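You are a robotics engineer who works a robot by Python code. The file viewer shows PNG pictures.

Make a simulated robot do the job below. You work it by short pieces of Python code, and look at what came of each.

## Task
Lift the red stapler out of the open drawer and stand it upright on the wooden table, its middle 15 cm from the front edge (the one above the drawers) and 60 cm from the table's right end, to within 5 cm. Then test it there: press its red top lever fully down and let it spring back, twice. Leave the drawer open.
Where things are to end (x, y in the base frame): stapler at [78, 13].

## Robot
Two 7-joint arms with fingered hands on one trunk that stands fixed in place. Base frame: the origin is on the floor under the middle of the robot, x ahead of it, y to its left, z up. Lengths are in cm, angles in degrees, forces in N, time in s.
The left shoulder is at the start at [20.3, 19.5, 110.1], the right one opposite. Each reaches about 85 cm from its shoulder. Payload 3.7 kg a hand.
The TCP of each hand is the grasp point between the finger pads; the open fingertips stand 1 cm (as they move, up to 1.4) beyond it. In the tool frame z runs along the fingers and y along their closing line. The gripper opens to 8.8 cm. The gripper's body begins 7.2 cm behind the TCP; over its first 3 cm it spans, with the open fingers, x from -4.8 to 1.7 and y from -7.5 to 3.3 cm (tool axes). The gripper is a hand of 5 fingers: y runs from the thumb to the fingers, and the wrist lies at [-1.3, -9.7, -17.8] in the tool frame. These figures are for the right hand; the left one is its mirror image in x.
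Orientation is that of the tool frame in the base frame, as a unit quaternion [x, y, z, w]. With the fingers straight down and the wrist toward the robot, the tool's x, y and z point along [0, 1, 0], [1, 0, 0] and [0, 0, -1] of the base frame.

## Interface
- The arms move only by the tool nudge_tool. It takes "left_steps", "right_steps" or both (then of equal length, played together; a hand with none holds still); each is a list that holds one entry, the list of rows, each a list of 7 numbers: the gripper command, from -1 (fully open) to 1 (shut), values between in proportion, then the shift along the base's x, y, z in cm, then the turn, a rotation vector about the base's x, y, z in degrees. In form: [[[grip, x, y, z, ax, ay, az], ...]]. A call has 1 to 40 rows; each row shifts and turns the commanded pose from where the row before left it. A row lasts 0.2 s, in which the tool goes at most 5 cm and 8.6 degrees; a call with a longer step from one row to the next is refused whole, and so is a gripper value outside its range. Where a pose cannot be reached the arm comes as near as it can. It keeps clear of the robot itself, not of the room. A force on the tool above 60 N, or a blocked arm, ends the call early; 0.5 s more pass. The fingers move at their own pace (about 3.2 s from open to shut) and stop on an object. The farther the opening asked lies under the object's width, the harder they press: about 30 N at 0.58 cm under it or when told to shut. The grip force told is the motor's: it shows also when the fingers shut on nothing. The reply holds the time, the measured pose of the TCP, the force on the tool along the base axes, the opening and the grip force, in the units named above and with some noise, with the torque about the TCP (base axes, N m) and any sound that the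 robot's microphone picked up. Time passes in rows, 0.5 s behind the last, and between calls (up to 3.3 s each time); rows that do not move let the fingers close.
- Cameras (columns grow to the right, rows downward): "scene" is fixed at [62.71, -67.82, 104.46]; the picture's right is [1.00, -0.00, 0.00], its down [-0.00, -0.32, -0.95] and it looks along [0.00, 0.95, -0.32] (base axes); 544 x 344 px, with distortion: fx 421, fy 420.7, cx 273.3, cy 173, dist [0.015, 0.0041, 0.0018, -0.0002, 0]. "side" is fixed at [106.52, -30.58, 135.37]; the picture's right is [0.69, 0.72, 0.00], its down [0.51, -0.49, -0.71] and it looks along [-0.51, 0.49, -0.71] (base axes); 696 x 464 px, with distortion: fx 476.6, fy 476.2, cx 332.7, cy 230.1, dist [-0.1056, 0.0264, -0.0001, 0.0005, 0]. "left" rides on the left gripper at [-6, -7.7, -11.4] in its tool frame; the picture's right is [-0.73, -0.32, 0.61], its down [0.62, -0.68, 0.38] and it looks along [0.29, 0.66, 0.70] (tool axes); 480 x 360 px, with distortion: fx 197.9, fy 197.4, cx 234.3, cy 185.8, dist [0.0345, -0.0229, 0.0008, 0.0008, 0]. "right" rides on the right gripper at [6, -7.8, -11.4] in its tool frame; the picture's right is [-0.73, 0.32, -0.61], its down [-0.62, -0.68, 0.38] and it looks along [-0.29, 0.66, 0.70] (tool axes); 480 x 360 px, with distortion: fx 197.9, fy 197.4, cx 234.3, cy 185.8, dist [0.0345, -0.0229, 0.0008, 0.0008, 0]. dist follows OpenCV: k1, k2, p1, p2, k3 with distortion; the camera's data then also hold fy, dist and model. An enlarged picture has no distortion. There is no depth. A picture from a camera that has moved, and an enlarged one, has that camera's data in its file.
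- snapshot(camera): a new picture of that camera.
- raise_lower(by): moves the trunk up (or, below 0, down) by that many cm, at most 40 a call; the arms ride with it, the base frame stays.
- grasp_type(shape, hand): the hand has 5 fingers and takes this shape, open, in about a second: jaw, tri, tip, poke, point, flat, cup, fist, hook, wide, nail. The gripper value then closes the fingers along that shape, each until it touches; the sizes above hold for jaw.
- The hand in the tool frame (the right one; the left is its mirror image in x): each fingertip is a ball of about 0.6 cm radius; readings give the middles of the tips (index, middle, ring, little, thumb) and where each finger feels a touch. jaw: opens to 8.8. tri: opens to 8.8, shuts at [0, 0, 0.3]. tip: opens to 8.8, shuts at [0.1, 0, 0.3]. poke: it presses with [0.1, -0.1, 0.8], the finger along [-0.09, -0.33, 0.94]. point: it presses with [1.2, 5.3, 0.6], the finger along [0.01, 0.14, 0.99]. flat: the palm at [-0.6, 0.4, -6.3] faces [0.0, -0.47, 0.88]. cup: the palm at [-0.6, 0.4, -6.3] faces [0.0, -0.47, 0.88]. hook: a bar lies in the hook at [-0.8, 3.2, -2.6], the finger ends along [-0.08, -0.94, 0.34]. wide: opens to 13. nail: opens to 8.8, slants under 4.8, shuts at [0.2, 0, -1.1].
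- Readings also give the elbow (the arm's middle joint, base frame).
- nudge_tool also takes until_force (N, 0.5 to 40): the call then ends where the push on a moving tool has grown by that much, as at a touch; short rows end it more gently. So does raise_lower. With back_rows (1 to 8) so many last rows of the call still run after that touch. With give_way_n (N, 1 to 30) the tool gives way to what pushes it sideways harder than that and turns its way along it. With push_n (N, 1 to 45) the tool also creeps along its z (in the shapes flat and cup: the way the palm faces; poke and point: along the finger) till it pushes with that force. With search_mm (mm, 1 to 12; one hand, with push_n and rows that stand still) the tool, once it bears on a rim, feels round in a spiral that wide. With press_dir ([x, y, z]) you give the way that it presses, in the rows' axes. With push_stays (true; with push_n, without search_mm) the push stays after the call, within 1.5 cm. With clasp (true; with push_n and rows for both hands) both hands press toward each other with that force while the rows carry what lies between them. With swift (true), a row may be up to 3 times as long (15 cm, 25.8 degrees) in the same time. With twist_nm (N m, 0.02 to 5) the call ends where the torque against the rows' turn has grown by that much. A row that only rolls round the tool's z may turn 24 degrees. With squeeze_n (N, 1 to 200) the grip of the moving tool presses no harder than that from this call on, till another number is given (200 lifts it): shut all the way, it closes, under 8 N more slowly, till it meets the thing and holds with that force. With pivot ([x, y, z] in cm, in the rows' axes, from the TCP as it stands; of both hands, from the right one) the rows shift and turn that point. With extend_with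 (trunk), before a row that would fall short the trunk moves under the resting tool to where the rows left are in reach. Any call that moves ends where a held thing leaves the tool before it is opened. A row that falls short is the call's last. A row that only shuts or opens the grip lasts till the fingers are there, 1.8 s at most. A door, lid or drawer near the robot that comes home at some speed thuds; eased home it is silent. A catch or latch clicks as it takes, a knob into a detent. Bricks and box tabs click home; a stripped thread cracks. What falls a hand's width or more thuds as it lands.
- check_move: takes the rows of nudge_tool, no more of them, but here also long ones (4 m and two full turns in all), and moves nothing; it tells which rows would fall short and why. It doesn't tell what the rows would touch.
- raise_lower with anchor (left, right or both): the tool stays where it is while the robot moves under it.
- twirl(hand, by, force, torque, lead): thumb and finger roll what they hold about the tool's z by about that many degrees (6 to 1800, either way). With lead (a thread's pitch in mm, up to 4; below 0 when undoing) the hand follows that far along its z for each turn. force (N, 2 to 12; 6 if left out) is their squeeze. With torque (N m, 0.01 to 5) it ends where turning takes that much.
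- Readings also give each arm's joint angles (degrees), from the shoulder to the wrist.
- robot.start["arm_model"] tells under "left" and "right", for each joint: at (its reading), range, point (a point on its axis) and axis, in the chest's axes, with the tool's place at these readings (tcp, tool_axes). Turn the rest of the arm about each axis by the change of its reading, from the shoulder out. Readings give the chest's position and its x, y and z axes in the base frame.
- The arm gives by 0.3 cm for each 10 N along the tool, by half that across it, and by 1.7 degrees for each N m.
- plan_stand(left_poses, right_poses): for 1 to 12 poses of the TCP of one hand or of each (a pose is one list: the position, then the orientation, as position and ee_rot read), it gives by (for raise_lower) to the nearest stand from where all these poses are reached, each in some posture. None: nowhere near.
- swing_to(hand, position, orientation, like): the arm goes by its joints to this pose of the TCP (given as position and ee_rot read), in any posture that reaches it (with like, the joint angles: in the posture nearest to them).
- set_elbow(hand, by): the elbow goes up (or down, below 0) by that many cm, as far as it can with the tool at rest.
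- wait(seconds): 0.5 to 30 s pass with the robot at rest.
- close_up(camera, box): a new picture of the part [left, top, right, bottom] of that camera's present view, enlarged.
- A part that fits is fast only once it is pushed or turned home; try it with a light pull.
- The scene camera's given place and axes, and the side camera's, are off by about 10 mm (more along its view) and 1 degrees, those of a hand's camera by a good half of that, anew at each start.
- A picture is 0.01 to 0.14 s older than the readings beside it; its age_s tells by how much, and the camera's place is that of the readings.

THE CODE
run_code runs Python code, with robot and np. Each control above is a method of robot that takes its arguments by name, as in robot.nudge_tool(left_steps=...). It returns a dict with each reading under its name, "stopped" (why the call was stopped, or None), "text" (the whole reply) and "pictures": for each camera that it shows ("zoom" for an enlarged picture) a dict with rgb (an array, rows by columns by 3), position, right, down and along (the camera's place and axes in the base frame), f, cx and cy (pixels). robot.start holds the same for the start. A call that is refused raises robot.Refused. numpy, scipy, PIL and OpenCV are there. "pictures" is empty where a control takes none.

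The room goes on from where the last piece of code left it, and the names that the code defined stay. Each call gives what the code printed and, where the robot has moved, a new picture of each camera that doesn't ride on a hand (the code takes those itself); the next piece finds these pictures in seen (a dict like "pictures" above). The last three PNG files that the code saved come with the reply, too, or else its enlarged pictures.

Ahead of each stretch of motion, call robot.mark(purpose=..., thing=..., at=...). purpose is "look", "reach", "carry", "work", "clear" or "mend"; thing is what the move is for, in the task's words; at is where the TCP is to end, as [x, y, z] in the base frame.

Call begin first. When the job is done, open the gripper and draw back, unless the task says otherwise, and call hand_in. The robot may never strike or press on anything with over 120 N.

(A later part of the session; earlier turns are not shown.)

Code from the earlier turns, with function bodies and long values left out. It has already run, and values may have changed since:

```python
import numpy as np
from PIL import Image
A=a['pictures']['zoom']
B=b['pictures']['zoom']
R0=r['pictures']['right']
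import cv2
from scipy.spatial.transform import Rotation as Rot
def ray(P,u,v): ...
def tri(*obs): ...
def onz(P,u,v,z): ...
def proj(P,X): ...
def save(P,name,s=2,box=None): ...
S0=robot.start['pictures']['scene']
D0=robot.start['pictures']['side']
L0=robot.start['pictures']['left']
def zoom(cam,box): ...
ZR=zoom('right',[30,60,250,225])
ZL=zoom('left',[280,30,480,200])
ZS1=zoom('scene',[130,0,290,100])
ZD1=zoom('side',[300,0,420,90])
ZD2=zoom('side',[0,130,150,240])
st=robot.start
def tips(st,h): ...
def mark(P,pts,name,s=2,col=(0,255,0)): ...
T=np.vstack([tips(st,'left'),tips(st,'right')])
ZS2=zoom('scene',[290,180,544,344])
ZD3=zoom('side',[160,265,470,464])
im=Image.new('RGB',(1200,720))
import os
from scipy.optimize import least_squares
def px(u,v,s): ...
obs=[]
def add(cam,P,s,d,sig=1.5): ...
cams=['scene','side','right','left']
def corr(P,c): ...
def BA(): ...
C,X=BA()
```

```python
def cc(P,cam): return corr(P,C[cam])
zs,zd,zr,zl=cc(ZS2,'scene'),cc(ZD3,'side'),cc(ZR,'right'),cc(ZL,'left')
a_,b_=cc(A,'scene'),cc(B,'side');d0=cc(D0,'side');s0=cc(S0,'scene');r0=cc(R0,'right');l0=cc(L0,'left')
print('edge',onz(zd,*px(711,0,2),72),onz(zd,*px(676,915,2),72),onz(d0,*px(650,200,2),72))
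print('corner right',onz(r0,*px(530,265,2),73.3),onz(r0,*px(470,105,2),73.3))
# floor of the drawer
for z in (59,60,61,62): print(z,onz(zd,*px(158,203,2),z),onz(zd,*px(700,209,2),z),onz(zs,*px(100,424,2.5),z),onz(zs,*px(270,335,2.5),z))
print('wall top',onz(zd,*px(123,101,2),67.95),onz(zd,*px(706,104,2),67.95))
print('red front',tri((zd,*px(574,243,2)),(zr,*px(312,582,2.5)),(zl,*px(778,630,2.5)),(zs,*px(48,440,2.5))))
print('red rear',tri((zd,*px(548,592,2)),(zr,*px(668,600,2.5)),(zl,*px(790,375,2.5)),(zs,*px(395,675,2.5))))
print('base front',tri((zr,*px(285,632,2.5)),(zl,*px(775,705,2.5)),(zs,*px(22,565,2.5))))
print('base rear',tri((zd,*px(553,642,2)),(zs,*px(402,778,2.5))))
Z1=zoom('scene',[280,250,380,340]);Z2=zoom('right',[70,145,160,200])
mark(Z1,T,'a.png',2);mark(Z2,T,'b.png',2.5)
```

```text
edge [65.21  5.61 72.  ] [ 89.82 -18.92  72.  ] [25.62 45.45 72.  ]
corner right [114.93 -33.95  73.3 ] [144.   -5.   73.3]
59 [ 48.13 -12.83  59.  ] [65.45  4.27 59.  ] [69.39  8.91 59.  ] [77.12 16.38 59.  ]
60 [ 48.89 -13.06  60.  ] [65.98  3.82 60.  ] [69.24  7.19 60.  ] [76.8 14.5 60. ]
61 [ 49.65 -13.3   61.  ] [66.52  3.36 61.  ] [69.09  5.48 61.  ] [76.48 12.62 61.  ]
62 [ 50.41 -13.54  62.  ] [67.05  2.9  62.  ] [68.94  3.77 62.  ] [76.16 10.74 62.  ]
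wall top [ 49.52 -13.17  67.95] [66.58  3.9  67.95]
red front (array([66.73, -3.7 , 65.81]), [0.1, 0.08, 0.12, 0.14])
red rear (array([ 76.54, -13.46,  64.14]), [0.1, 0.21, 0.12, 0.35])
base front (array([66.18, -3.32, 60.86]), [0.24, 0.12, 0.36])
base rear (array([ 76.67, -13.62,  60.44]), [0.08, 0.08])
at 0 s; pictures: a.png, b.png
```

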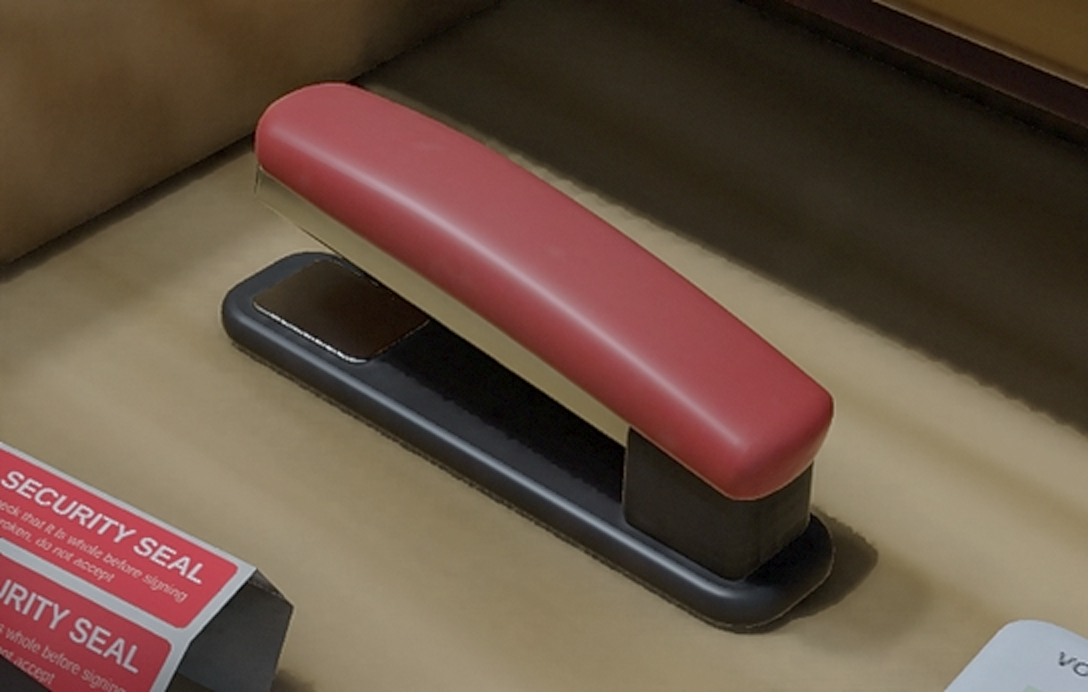

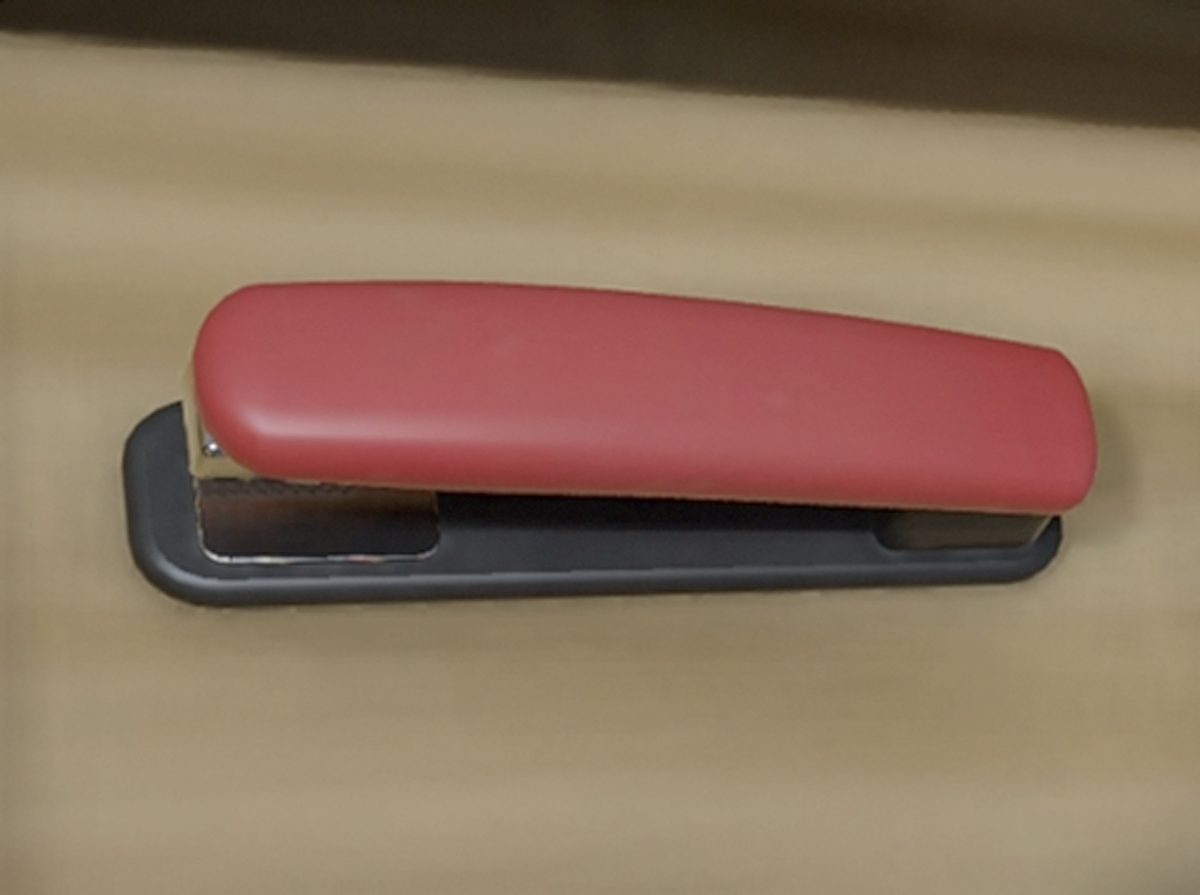

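```python
U=np.array([-1,1,0])/2**.5;V=np.array([1,1,0])/2**.5;Zv=np.array([0,0,1.])
def W(u,v,z): return u*U+v*V+z*Zv
def uvz(p): p=np.array(p);return np.array([p@U,p@V,p[2]])
z1,z2=cc(Z1,'scene'),cc(Z2,'right')
Z3=zoom('left',[390,85,460,170]);z3=cc(Z3,'left')
def redmask(P):
    im=P['rgb'].astype(float);m=((im[...,0]>1.55*im[...,1])&(im[...,0]>35)&(im[...,2]>0.8*im[...,1])).astype(np.uint8)
    m=cv2.morphologyEx(m,cv2.MORPH_OPEN,np.ones((3,3),np.uint8))
    n,l,s,_=cv2.connectedComponentsWithStats(m);k=1+np.argmax(s[1:,4]);pts=np.argwhere(l==k)[:,::-1].astype(np.int32)
    o=np.zeros_like(m);cv2.fillConvexPoly(o,cv2.convexHull(pts),1);return o
g=np.mgrid[-65:-48:.1,41:48:.1,62:68.5:.1].reshape(3,-1).T
Pw=g[:,:1]*U+g[:,1:2]*V+g[:,2:]*Zv;ok=np.ones(len(g),bool)
for P in (z1,z2,z3,b_):
    m=redmask(P);q=np.round(proj(P,Pw)).astype(int);ins=(q[:,0]>=0)&(q[:,0]<m.shape[1])&(q[:,1]>=0)&(q[:,1]<m.shape[0])
    o=np.zeros(len(g),bool);o[ins]=m[q[ins,1],q[ins,0]]>0;ok&=o
h=g[ok]
for u in np.arange(-64,-49,1.):
    s=h[np.abs(h[:,0]-u)<.05]
    if len(s): print(u,'v',s[:,1].min().round(1),s[:,1].max().round(1),'z',s[:,2].min().round(1),s[:,2].max().round(1))
def ortho(P,fn,ar,br,res=.02):
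    a=np.arange(ar[0],ar[1],res*np.sign(ar[1]-ar[0]));b=np.arange(br[0],br[1],res*np.sign(br[1]-br[0]));aa,bb=np.meshgrid(a,b)
    q=proj(P,fn(aa.reshape(-1,1),bb.reshape(-1,1))).reshape(*aa.shape,2).astype(np.float32)
    im=cv2.remap(P['rgb'],q[...,0],q[...,1],cv2.INTER_CUBIC);im=(255*(im/255.)**.7).astype(np.uint8)
    for t in range(int(np.ceil(min(ar))),int(np.floor(max(ar)))+1):
        x=int(abs(t-ar[0])/res);im[::4,min(x,im.shape[1]-1)]=(0,255,255);cv2.putText(im,str(t),(x+2,12),0,.4,(255,255,0))
    for t in range(int(np.ceil(min(br))),int(np.floor(max(br)))+1):
        y=int(abs(t-br[0])/res);im[min(y,im.shape[0]-1),::4]=(0,255,255);cv2.putText(im,str(t),(2,y-2),0,.4,(255,255,0))
    return im
i1=ortho(z1,lambda a,b:W(a,42.95,b),(-47,-66),(69,59));i2=ortho(z2,lambda a,b:W(a,42.95,b),(-47,-66),(69,59))
Image.fromarray(np.vstack([i1,i2])).save('a.png')
Image.fromarray(np.vstack([ortho(b_,lambda a,b:W(a,b,65.),(-47,-66),(51,41)),ortho(z3,lambda a,b:W(a,b,65.),(-47,-66),(51,41))])).save('b.png')
```

```text
-63.0 v 43.0 46.1 z 63.0 65.0
-62.0 v 43.0 46.2 z 62.0 66.2
-61.0 v 42.9 46.2 z 62.0 67.0
-60.0 v 42.9 46.2 z 62.0 67.5
-59.0 v 42.9 46.3 z 62.0 67.7
-58.0 v 42.9 46.3 z 62.0 67.8
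-57.0 v 42.9 46.3 z 62.0 67.9
-56.0 v 42.9 46.3 z 62.0 68.0
-55.0 v 42.9 46.3 z 62.0 68.0
-54.0 v 42.9 46.3 z 62.0 67.9
-53.0 v 42.9 46.3 z 62.0 67.9
-52.0 v 43.0 46.2 z 62.3 67.6
-51.0 v 43.0 46.2 z 63.1 67.0
-50.0 v 43.5 45.5 z 64.5 66.1
at 0 s; pictures: a.png, b.png
```

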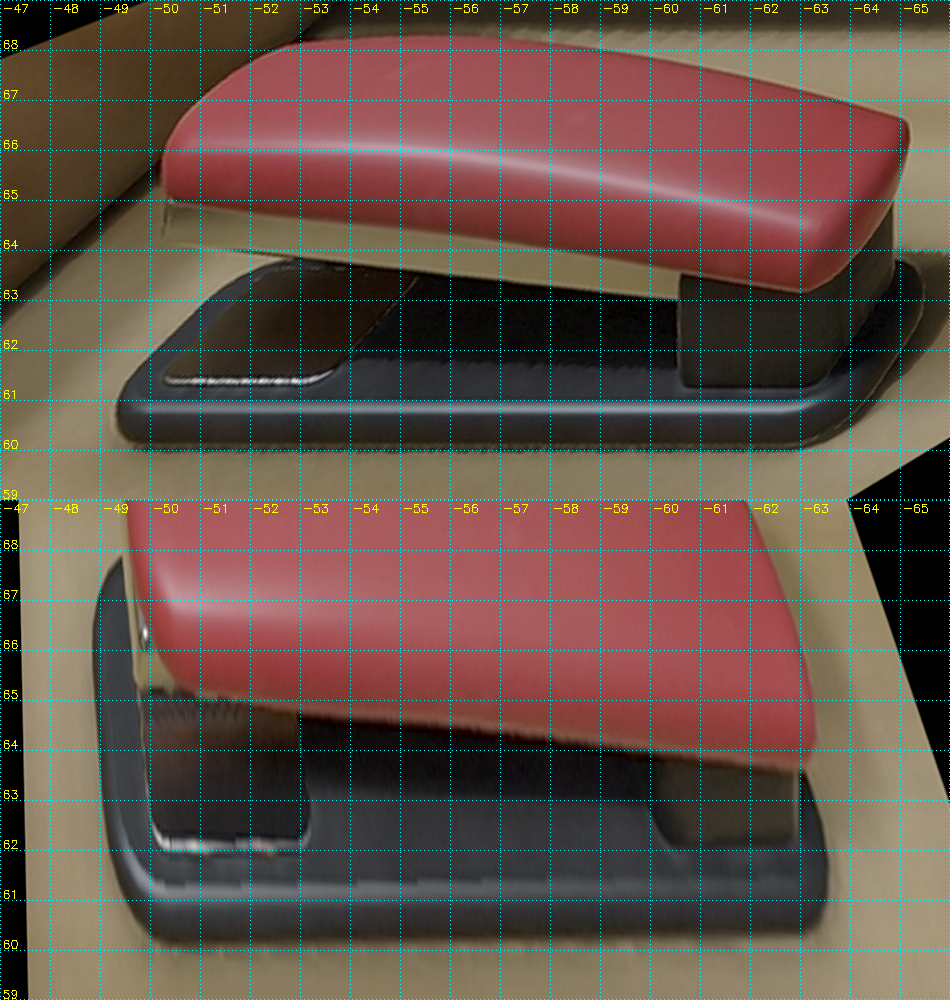

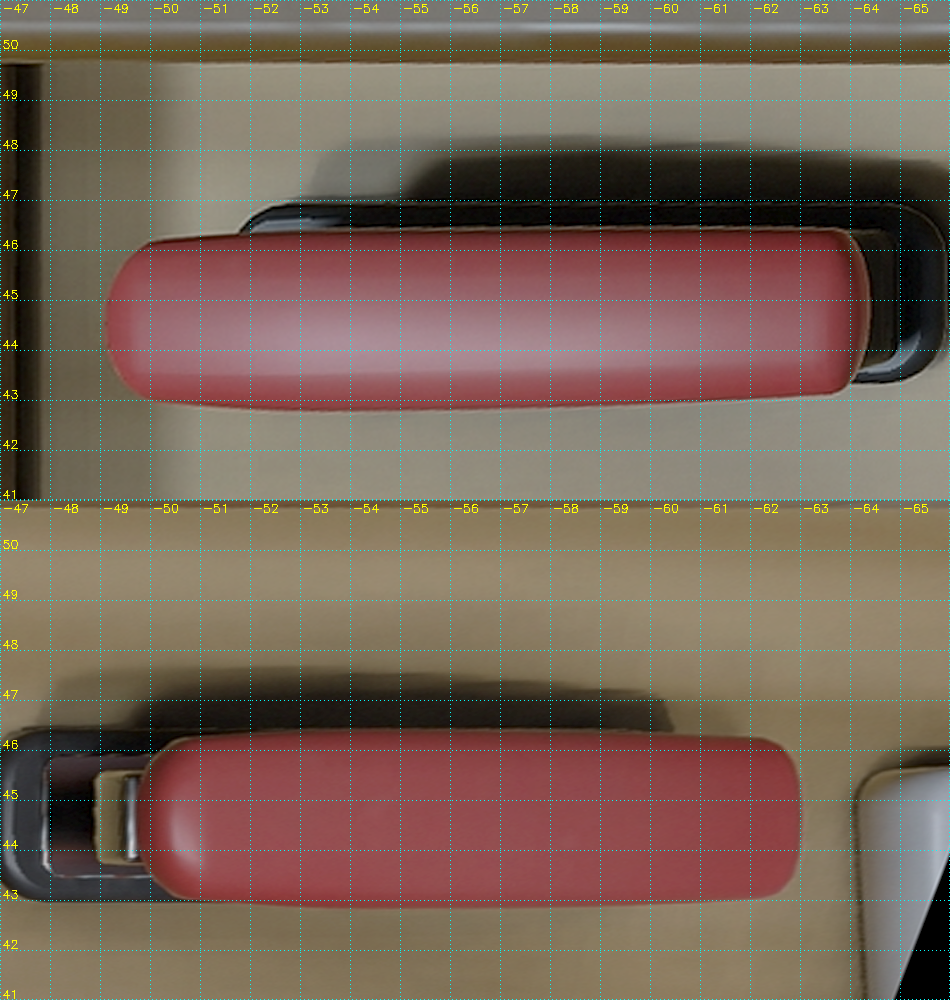

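```python
from scipy.spatial.transform import Slerp
from scipy.interpolate import BSpline
last=robot.start
def pose(): return np.array(last['right_position'],float),Rot.from_quat(last['right_ee_rot'])
def G(w): return float(1-2*w/8.8)
def path(ctrl,R0_,R1_,g0,g1,n,rf=1.,gf=1.):
    ctrl=np.array(ctrl,float);k=min(2,len(ctrl)-1);kn=np.r_[[0]*k,np.linspace(0,1,len(ctrl)-k+1),[1]*k]
    d=BSpline(kn,ctrl,k)(np.linspace(0,1,400));L=np.r_[0,np.cumsum(np.linalg.norm(np.diff(d,axis=0),axis=1))]
    t=np.linspace(0,1,n+1);s=t*t*(3-2*t)
    P=np.stack([np.interp(s*L[-1],L,d[:,i]) for i in range(3)],1)
    tr=np.clip(t/rf,0,1);Rs=Slerp([0,1],Rot.concatenate([R0_,R1_]))(tr*tr*(3-2*tr))
    return [[float(g0+(g1-g0)*min(1,t[i+1]/gf)),*map(float,P[i+1]-P[i]),*map(float,np.degrees((Rs[i+1]*Rs[i].inv()).as_rotvec()))] for i in range(n)]
def show(r):
    print('\n'.join(l for l in r['text'].split('\n') if not l.startswith('left_')));print('uvz',uvz(r['right_position']))
def go(rows,**kw):
    global last
    last=robot.nudge_tool(right_steps=[rows],**kw);show(last);return last
def ori(tilt):
    a=np.radians(tilt);x=U*np.cos(a)+Zv*np.sin(a);return Rot.from_matrix(np.stack([x,V,np.cross(x,V)],1))
Rg=ori(8);Pg=W(-56.6,44.62,64.95);Ppre=W(-57.2,42.8,76.5)
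p,R=pose()
r1=path([p,W(-57.2,41,93),Ppre],R,Rg,-1,G(6.2),13,.9,.8)
r2=path([Ppre,W(-56.9,42.8,71),W(-56.7,44.62,68.5),Pg],Rg,Rg,G(6.2),G(6.2),8)
Pt=W(-45.9,64.7,79.5)
r3=path([Pg,W(-56.6,43.8,73),W(-56.6,43.8,87),W(-45.9,64.7,87),Pt],Rg,Rg,G(6.2),G(6.2),17)
print(np.abs(np.linalg.norm(np.array(r1+r2+r3)[:,1:4],axis=1)).max(),np.linalg.norm(np.array(r1)[:,4:],axis=1).max())
print(robot.check_move(right_steps=[r1+r2])['text'])
print(robot.check_move(right_steps=[r1+r2+r3+[[0,-4,4,5,0,0,0],[0,0,0,-8,0,0,0]]])['text'])
```

```text
4.052305593397959 5.8121016811139
right hand would fall short: row 12, 17, 18, 19 (row 12: joint 7 at its end (1 is at the shoulder); short by 1.2 cm and 1.0 degrees; another posture of the arm reaches the last pose; with extend_with the robot looks for a place from which the rows are in reach)
right fingertips at the last pose, as now bent (base frame): [[74.7, -4.6, 64.8], [75.8, -5.5, 64.5], [76.8, -6.5, 64.6], [77.7, -7.7, 66.0], [68.1, -12.0, 64.9]]
right hand would fall short: row 12, 13, 14, 15, 16, 17, 18, 19, 20, 21, 22, 23, 24, 25, 26, 27 (row 12: joint 7 at its end (1 is at the shoulder); short by 1.2 cm and 1.0 degrees; another posture of the arm reaches the last pose; with extend_with the robot looks for a place from which the rows are in reach)
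right fingertips at the last pose, as now bent (base frame): [[77.4, 21.1, 76.4], [78.4, 20.2, 76.1], [79.4, 19.2, 76.2], [80.4, 18.0, 77.6], [70.7, 13.8, 76.4]]
at 0 s; pictures: scene, side
```

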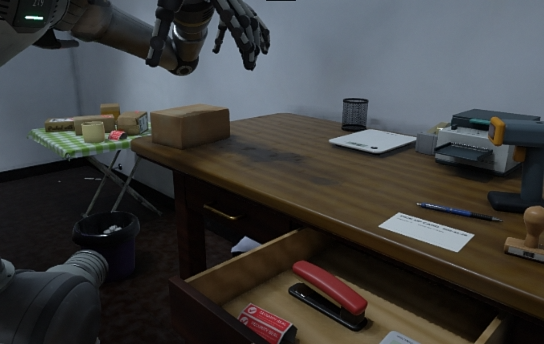

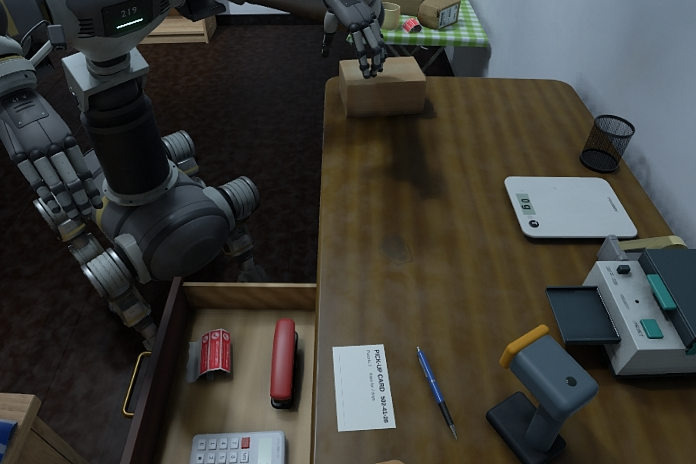

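```python
AM=robot.start['arm_model']
def fk(h,q,st=None):
    st=st or last;m=AM[h];R=np.eye(3);t=np.zeros(3);pts=[]
    for i in range(7):
        a=np.array(m['axis'][i]);a=a/np.linalg.norm(a);p=np.array(m['point'][i]);pts.append(R@p+t)
        Ri=Rot.from_rotvec(a*np.radians(q[i]-m['at'][i])).as_matrix();t=R@(p-Ri@p)+t;R=R@Ri
    Cx=np.array(st['chest axes']).T;c=np.array(st['chest position'])
    return c+Cx@(R@np.array(m['tcp'])+t),Rot.from_matrix(Cx@R@np.array(m['tool_axes']).T),[c+Cx@p for p in pts]
def ik(h,p,R,q0,wide=0):
    rg=np.array(AM[h]['range'],float);rg[6]+=[-wide,wide]
    def f(q):
        a,b,_=fk(h,q);return np.r_[a-p,20*(b*R.inv()).as_rotvec(),.002*(q-q0)]
    s=least_squares(f,np.clip(q0,rg[:,0]+.1,rg[:,1]-.1),bounds=(rg[:,0],rg[:,1]));return s.x,np.linalg.norm(s.fun[:6])
for h in('right','left'):
    q=np.array(AM[h]['at']);print(h,fk(h,q)[0])
    for P_ in (Ppre,Pg,W(-56.6,44,84),Pt):
        q,e=ik(h,P_,Rg,q,60);print(q,round(e,2),fk(h,q)[2][3])
for h in('right','left'):
  for tilt in (8,0):
    R_=ori(tilt);p=np.array(last[h+'_position']);R=Rot.from_quat(last[h+'_ee_rot'])
    r1=path([p,W(-57.2,41,93),Ppre],R,R_,-1,G(6.2),18,.9,.8)
    print(h,tilt,robot.check_move(**{h+'_steps':[r1+r2+path([Pg,W(-56.6,43.8,73),W(-56.6,43.8,87),W(-45.9,64.7,87),Pt],Rg,Rg,0,0,14)]})['text'])
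print(robot.plan_stand(left_poses=[[*Pg,*Rg.as_quat()],[*Pt,*Rg.as_quat()]])['text'])
```

```text
right [ 55.23 -23.11 100.87]
[  74.47   35.76  -48.19   91.89 -115.35   62.95 -184.94] 0.0 [ 41.24 -37.14  90.81]
[  69.46   27.64  -51.6    74.66 -117.06   50.57 -195.95] 0.0 [ 40.77 -32.86  87.2 ]
[  81.61   35.37  -47.17   95.95 -113.31   70.81 -178.96] 0.0 [ 43.57 -36.97  93.52]
[  92.75   -1.75  -57.08   53.22 -124.63   59.2  -180.17] 0.0 [ 50.33 -15.97  95.67]
left [ 55.45  22.13 100.21]
[  89.22  -15.93  -66.54   52.23   10.62 -108.1    95.5 ] 0.0 [47.5   7.71 94.52]
[ 84.96 -22.72 -69.45  25.36   8.07 -85.38  97.7 ] 0.0 [44.87  4.04 93.4 ]
[  81.04  -23.    -38.11   61.51  -24.08 -115.     72.69] 0.32 [44.74  4.78 92.57]
[  76.35    1.42  -28.65   72.47  -16.37 -103.82   58.92] 0.0 [45.82 18.87 88.43]
right 8 right hand would fall short: row 16, 22, 23, 25 (row 16: joint 7 at its end (1 is at the shoulder); short by 0.7 cm and 1.0 degrees; another posture of the arm reaches the last pose; with extend_with the robot looks for a place from which the rows are in reach)
right fingertips at the last pose, as now bent (base frame): [[81.4, 17.1, 79.4], [82.4, 16.2, 79.1], [83.4, 15.2, 79.2], [84.3, 14.0, 80.6], [74.7, 9.7, 79.5]]
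right 0 every row is in reach
right fingertips at the last pose, as now bent (base frame): [[81.4, 17.1, 79.3], [82.4, 16.2, 79.2], [83.4, 15.2, 79.5], [84.2, 14.1, 81.1], [74.7, 9.7, 79.5]]
left 8 every row is in reach
left fingertips at the last pose, as now bent (base frame): [[81.9, 16.3, 79.2], [81.0, 17.4, 79.3], [80.0, 18.3, 79.8], [79.1, 18.9, 81.6], [74.5, 9.6, 79.4]]
left 0 every row is in reach
left fingertips at the last pose, as now bent (base frame): [[81.9, 16.3, 79.3], [81.0, 17.3, 79.2], [80.0, 18.3, 79.5], [78.9, 19.1, 81.1], [74.5, 9.6, 79.4]]
by: None
at 0 s; pictures: scene, side
```

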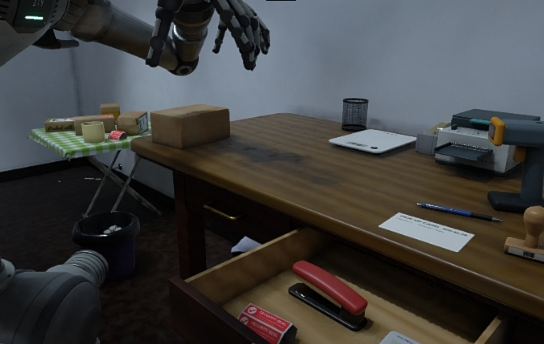

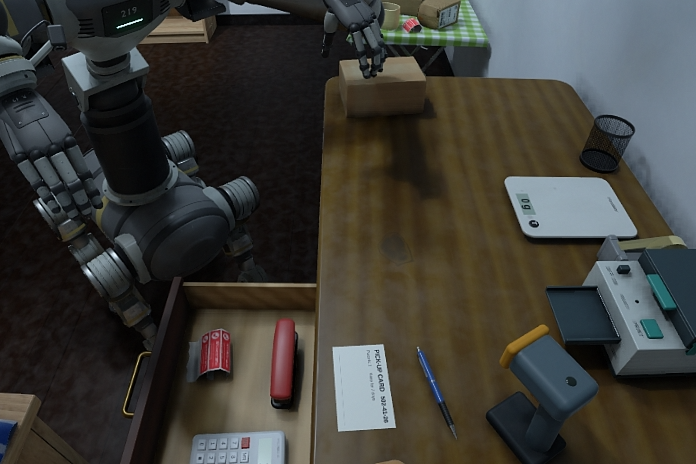

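```python
Rg=ori(0);Ppre=W(-56.6,42.8,76.5);Pg=W(-56.5,44.62,64.9)
p,R=pose()
r1=path([p,W(-56.6,41,93),Ppre],R,Rg,-1,G(6.2),14,.9,.8)
r2=path([Ppre,W(-56.5,42.8,71),W(-56.5,44.62,68.5),Pg],Rg,Rg,G(6.2),G(6.2),8)
t=robot.check_move(right_steps=[r1+r2])['text'];print(t)
if 'every row' in t:
    robot.mark(purpose='reach',thing='red stapler',at=[float(x) for x in Pg])
    go(r1)
    R1=robot.snapshot(camera='right')['pictures']['right'];T1=tips(last,'right')
    ZS4=zoom('scene',[220,150,440,344]);ZD4=zoom('side',[160,270,370,430])
    mark(cc(R1,'right'),T1,'a.png');mark(cc(ZS4,'scene'),T1,'b.png');mark(cc(ZD4,'side'),T1,'c.png')
```

```text
every row is in reach
right fingertips at the last pose, as now bent (base frame): [[74.7, -4.6, 64.7], [75.7, -5.5, 64.6], [76.7, -6.5, 64.9], [77.5, -7.5, 66.5], [68.0, -11.9, 64.8]]
time_s: 3.2
right_position: [70.49, -9.56, 76.74]
right_ee_rot: [0.385, 0.923, -0.002, -0.002]
right_wrist_force: [-0.1, -0.4, 0.1]
right_moment: [0.0, 0.01, 0.0]
right_grip_width: 6.26
right_grasp_force: 0.0
right_shape: jaw
right_fingertips: [[0.53, 3.67, 0.33], [-0.94, 3.79, 0.29], [-2.32, 3.73, 0.06], [-3.51, 3.61, -1.02], [-0.05, -3.79, 0.26]]
right_joint angles: [87.8, 41.5, -70.3, 96.6, -119.3, 52.6, -172.1]
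right_elbow: [43.11, -39.33, 96.08]
right joints allow a turn about the tool's z of: [350.0, 0.0]
trunk travel left (down, up): [-12.7, 28.9]
chest position: [18.62, -0.03, 111.13]
chest axes: [[0.8554, 0.0, -0.518], [0.0, 1.0, 0.0], [0.518, 0.0, 0.8554]]
uvz [-56.6   43.08  76.74]
at 3 s; pictures: scene, side, a.png, b.png, c.png
```

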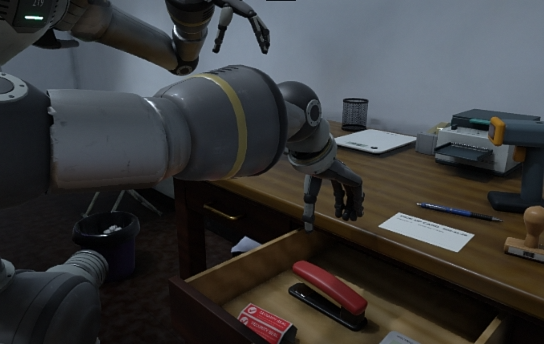

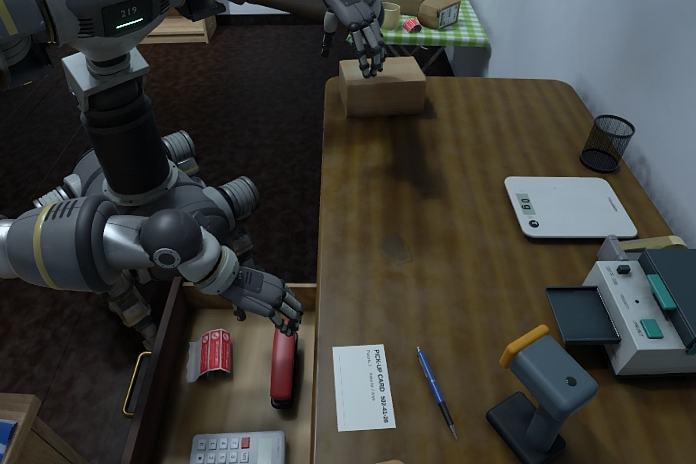

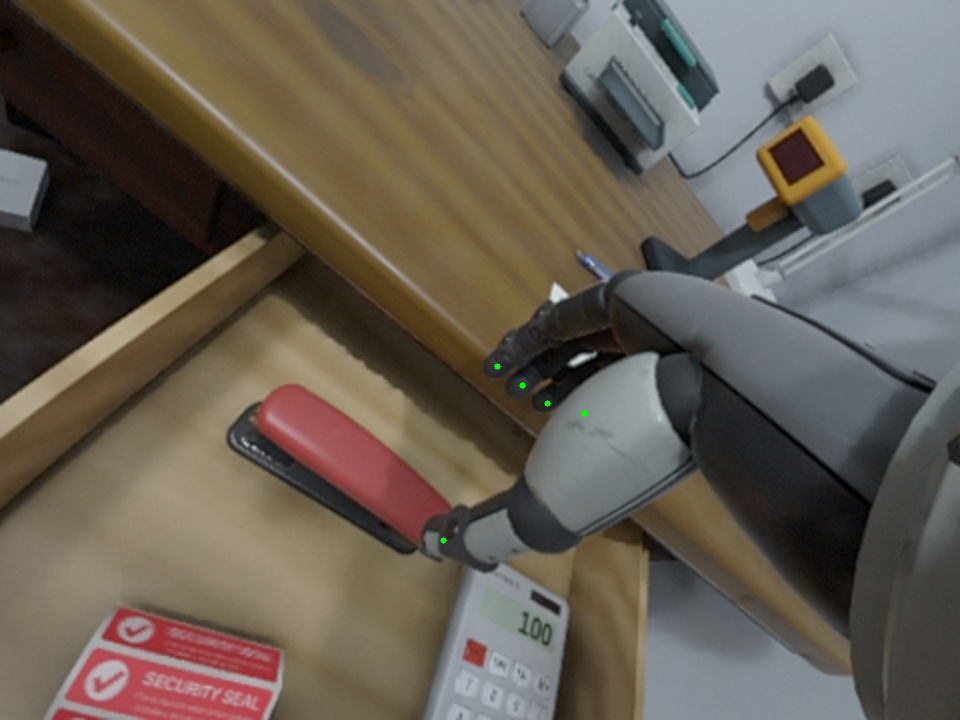

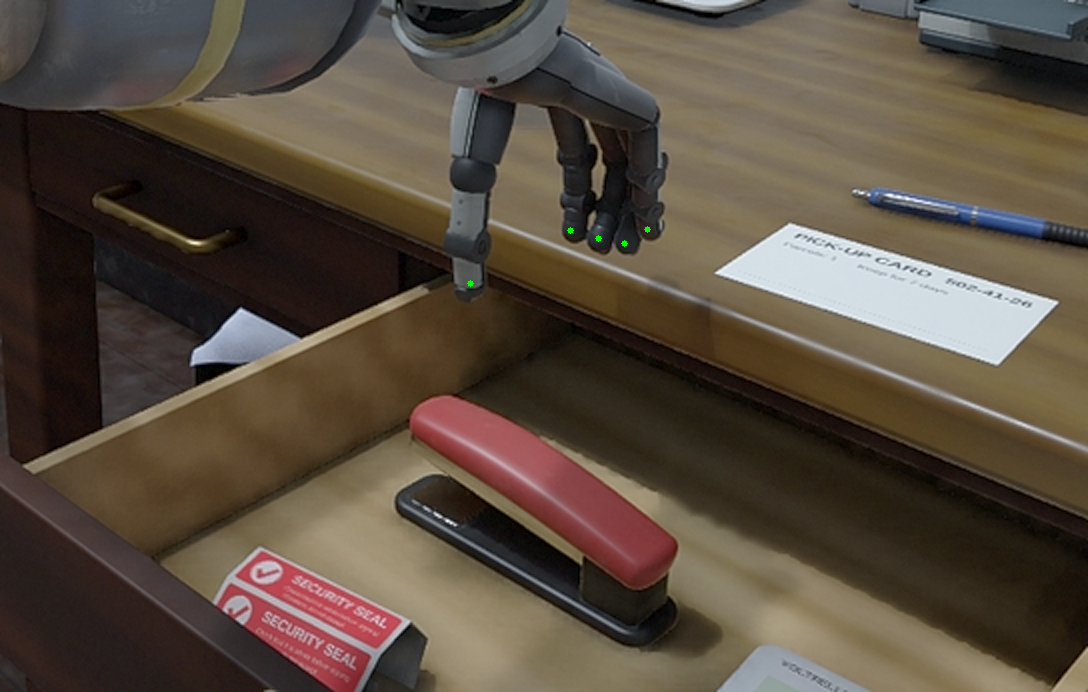

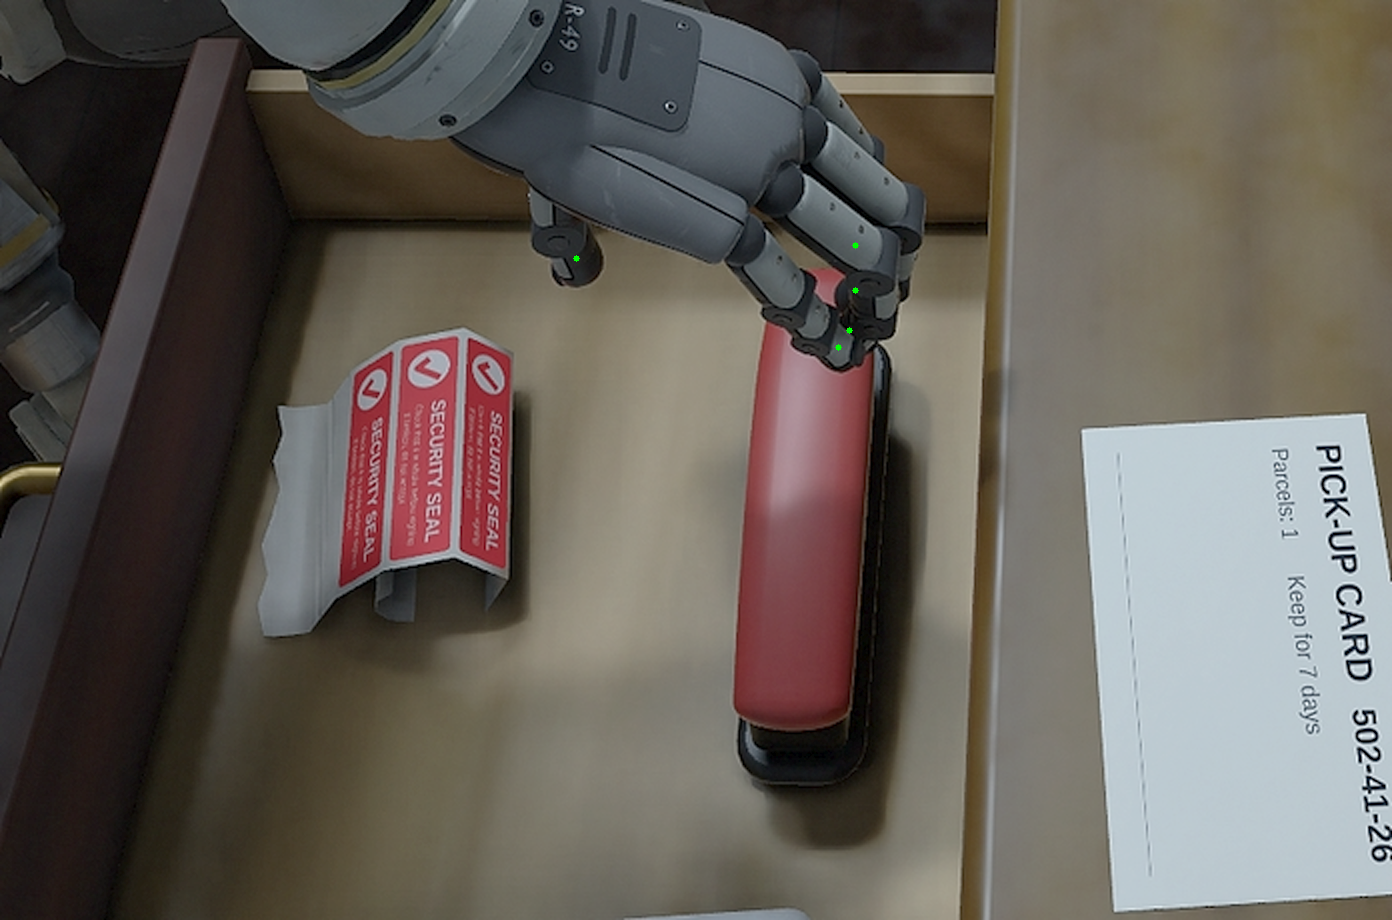

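```python
zd4=cc(ZD4,'side');zs4=cc(ZS4,'scene');r1c=cc(R1,'right')
for z in (79,80,81): print('PIP',uvz(onz(zd4,*px(926,215,2),z))-uvz(pose()[0]))
for z in (78,79): print('DIP',uvz(onz(zd4,*px(910,285,2),z))-uvz(pose()[0]))
for z in (83,84): print('MCP',uvz(onz(zd4,*px(826,125,2),z))-uvz(pose()[0]))
print('edge',uvz(onz(zd4,*px(988,300,2),71)))
zs1=cc(ZS1,'scene')
def ony(P,u,v,y):
    o,r=ray(P,u,v);return o+r*(y-o[1])/r[1]
for n,(u,v) in dict(PIP=(828,160),PIPo=(872,160),DIP=(840,340),DIPo=(880,340)).items(): print(n,ony(zs1,*px(u,v,2),-24.3)-np.array(st['right_position']))
i1=ortho(r1c,lambda a,b:W(a,42.95,b),(-47,-66),(69,59));i2=ortho(zs4,lambda a,b:W(a,42.95,b),(-47,-66),(69,59))
Image.fromarray(np.vstack([i1,i2])).save('a.png')
Image.fromarray(ortho(r1c,lambda a,b:W(a,50.1,b),(-42,-60),(76,64))).save('b.png')
def lean(a): return Rot.from_rotvec(-U*np.radians(a))*ori(0)
print(uvz(lean(8).apply([0,0,-10])))
p,R=pose()
for a in (5,8,12):
    r2=path([p,W(-56.5,43,69),W(-56.5,44.3,67.5),Pg],R,lean(a),G(6.2),G(5.2),9,.6,.5)
    print(a,robot.check_move(right_steps=[r2+path([Pg,W(-56.6,43,69),W(-56.6,43,87),W(-45.9,64.7,87),Pt],Rg,Rg,0,0,16)])['text'])
```

```text
PIP [-0.32  5.72  2.26]
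PIP [-1.03  5.8   3.26]
PIP [-1.74  5.88  4.26]
DIP [-1.81  5.34  1.26]
DIP [-2.49  5.42  2.26]
MCP [-0.46  3.41  6.26]
MCP [-1.22  3.54  7.26]
edge [-54.22  50.12  71.  ]
PIP [ 5.31 -1.2   3.86]
PIPo [ 5.95 -1.2   3.87]
DIP [ 5.47 -1.2   1.37]
DIPo [ 6.05 -1.2   1.37]
[-0.   -1.39  9.9 ]
5 every row is in reach
right fingertips at the last pose, as now bent (base frame): [[80.3, 16.1, 79.3], [81.3, 15.1, 79.4], [82.3, 14.1, 79.7], [83.0, 13.1, 80.7], [75.4, 10.5, 78.8]]
8 every row is in reach
right fingertips at the last pose, as now bent (base frame): [[80.3, 16.1, 79.4], [81.3, 15.1, 79.5], [82.3, 14.1, 79.8], [82.9, 13.1, 80.9], [75.4, 10.5, 78.6]]
12 every row is in reach
right fingertips at the last pose, as now bent (base frame): [[80.3, 16.1, 79.7], [81.3, 15.1, 79.8], [82.2, 14.1, 80.1], [82.8, 13.0, 81.2], [75.5, 10.5, 78.3]]
at 3 s; pictures: scene, side, a.png, b.png
```

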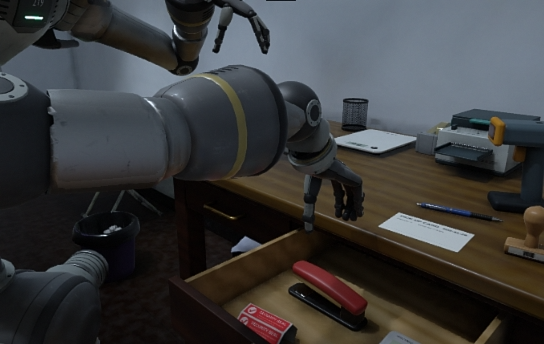

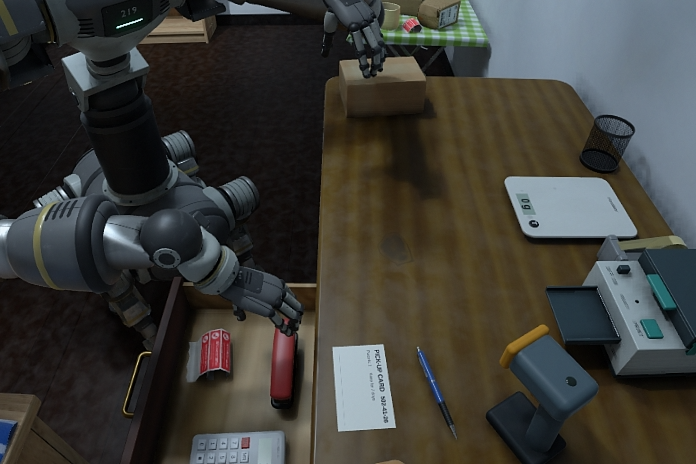

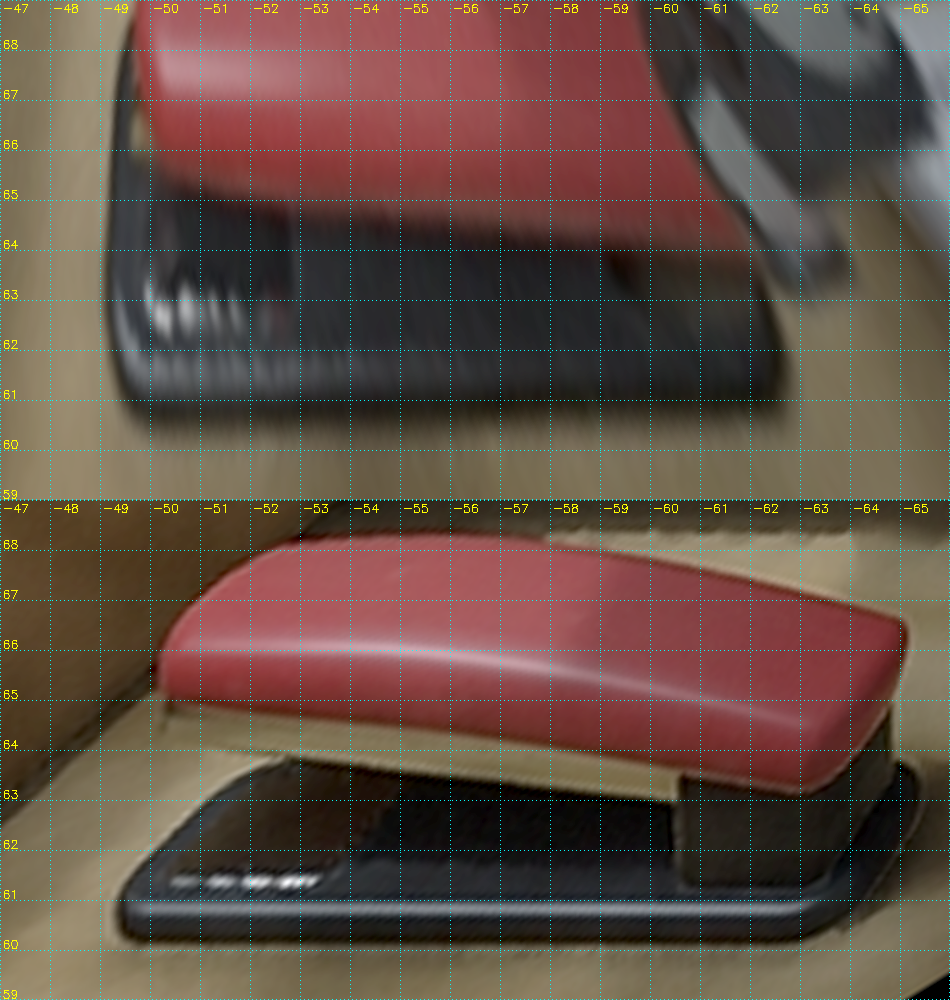

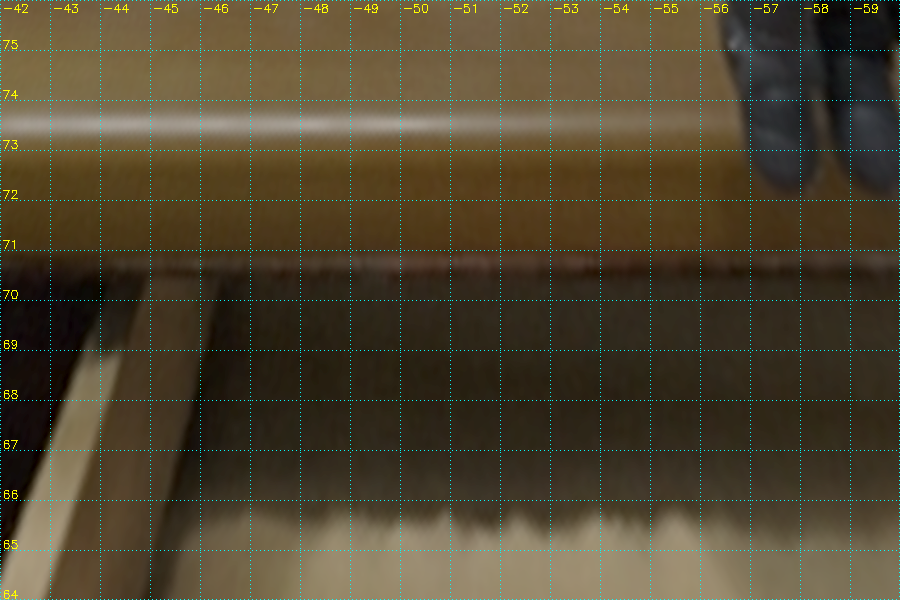

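```python
def wp(ws):
    p,R=pose();rows=[]
    for g,q,Q in ws:
        rows.append([float(g),*map(float,q-p),*map(float,np.degrees((Q*R.inv()).as_rotvec()))]);p,R=q,Q
    return rows
ws=[(G(w),W(-56.55,v,z),lean(a)) for w,v,z,a in [(5.7,43.1,76,1),(5.3,43.1,74.4,3.5),(5.3,43.2,72.4,6.5),(5.3,43.5,70.4,9),(5.3,43.9,68.7,10),(5.3,44.2,67.4,10),(5.3,44.35,66.4,9.5),(5.3,44.45,65.6,8),(5.3,44.55,65.1,6),(5.3,44.6,64.95,4.5)]]
rows=wp(ws);t=robot.check_move(right_steps=[rows])['text'];print(t)
if 'every row' in t:
    go(rows)
def look(sb=[250,200,420,344],db=[180,290,350,430]):
    global Rn,Sn,Dn,Tn
    Rn=cc(robot.snapshot(camera='right')['pictures']['right'],'right');Tn=tips(last,'right')
    Sn=cc(zoom('scene',sb),'scene');Dn=cc(zoom('side',db),'side')
    mark(Rn,Tn,'a.png');mark(Sn,Tn,'b.png');mark(Dn,Tn,'c.png',1.5)
    print(np.array([uvz(t) for t in Tn]))
look()
```

```text
every row is in reach
right fingertips at the last pose, as now bent (base frame): [[73.7, -5.6, 64.7], [74.6, -6.6, 64.8], [75.6, -7.6, 65.1], [76.3, -8.6, 66.1], [68.7, -11.3, 64.2]]
time_s: 5.7
right_position: [71.35, -8.68, 64.73]
right_ee_rot: [0.381, 0.924, 0.039, 0.016]
right_wrist_force: [1.0, 0.0, 0.3]
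right_moment: [0.0, -0.03, 0.0]
right_grip_width: 5.23
right_grasp_force: 0.1
right_shape: jaw
right_fingertips: [[0.48, 3.14, 0.25], [-0.92, 3.22, 0.31], [-2.31, 3.3, -0.01], [-3.63, 3.42, -1.07], [0.02, -3.3, 0.27]]
right_joint angles: [90.2, 36.4, -92.7, 80.9, -120.6, 24.5, -169.4]
right_elbow: [44.62, -36.93, 95.35]
right joints allow a turn about the tool's z of: [170.0, 0.0]
trunk travel left (down, up): [-12.7, 28.9]
chest position: [18.65, -0.04, 111.12]
chest axes: [[0.8552, 0.0001, -0.5183], [0.0, 1.0, 0.0001], [0.5183, 0.0, 0.8552]]
uvz [-56.59  44.31  64.73]
[[-56.1   47.46  64.75]
 [-57.5   47.55  64.69]
 [-58.89  47.61  65.02]
 [-60.21  47.64  66.08]
 [-56.58  41.05  64.18]]
at 6 s; pictures: scene, side, a.png, b.png, c.png
```

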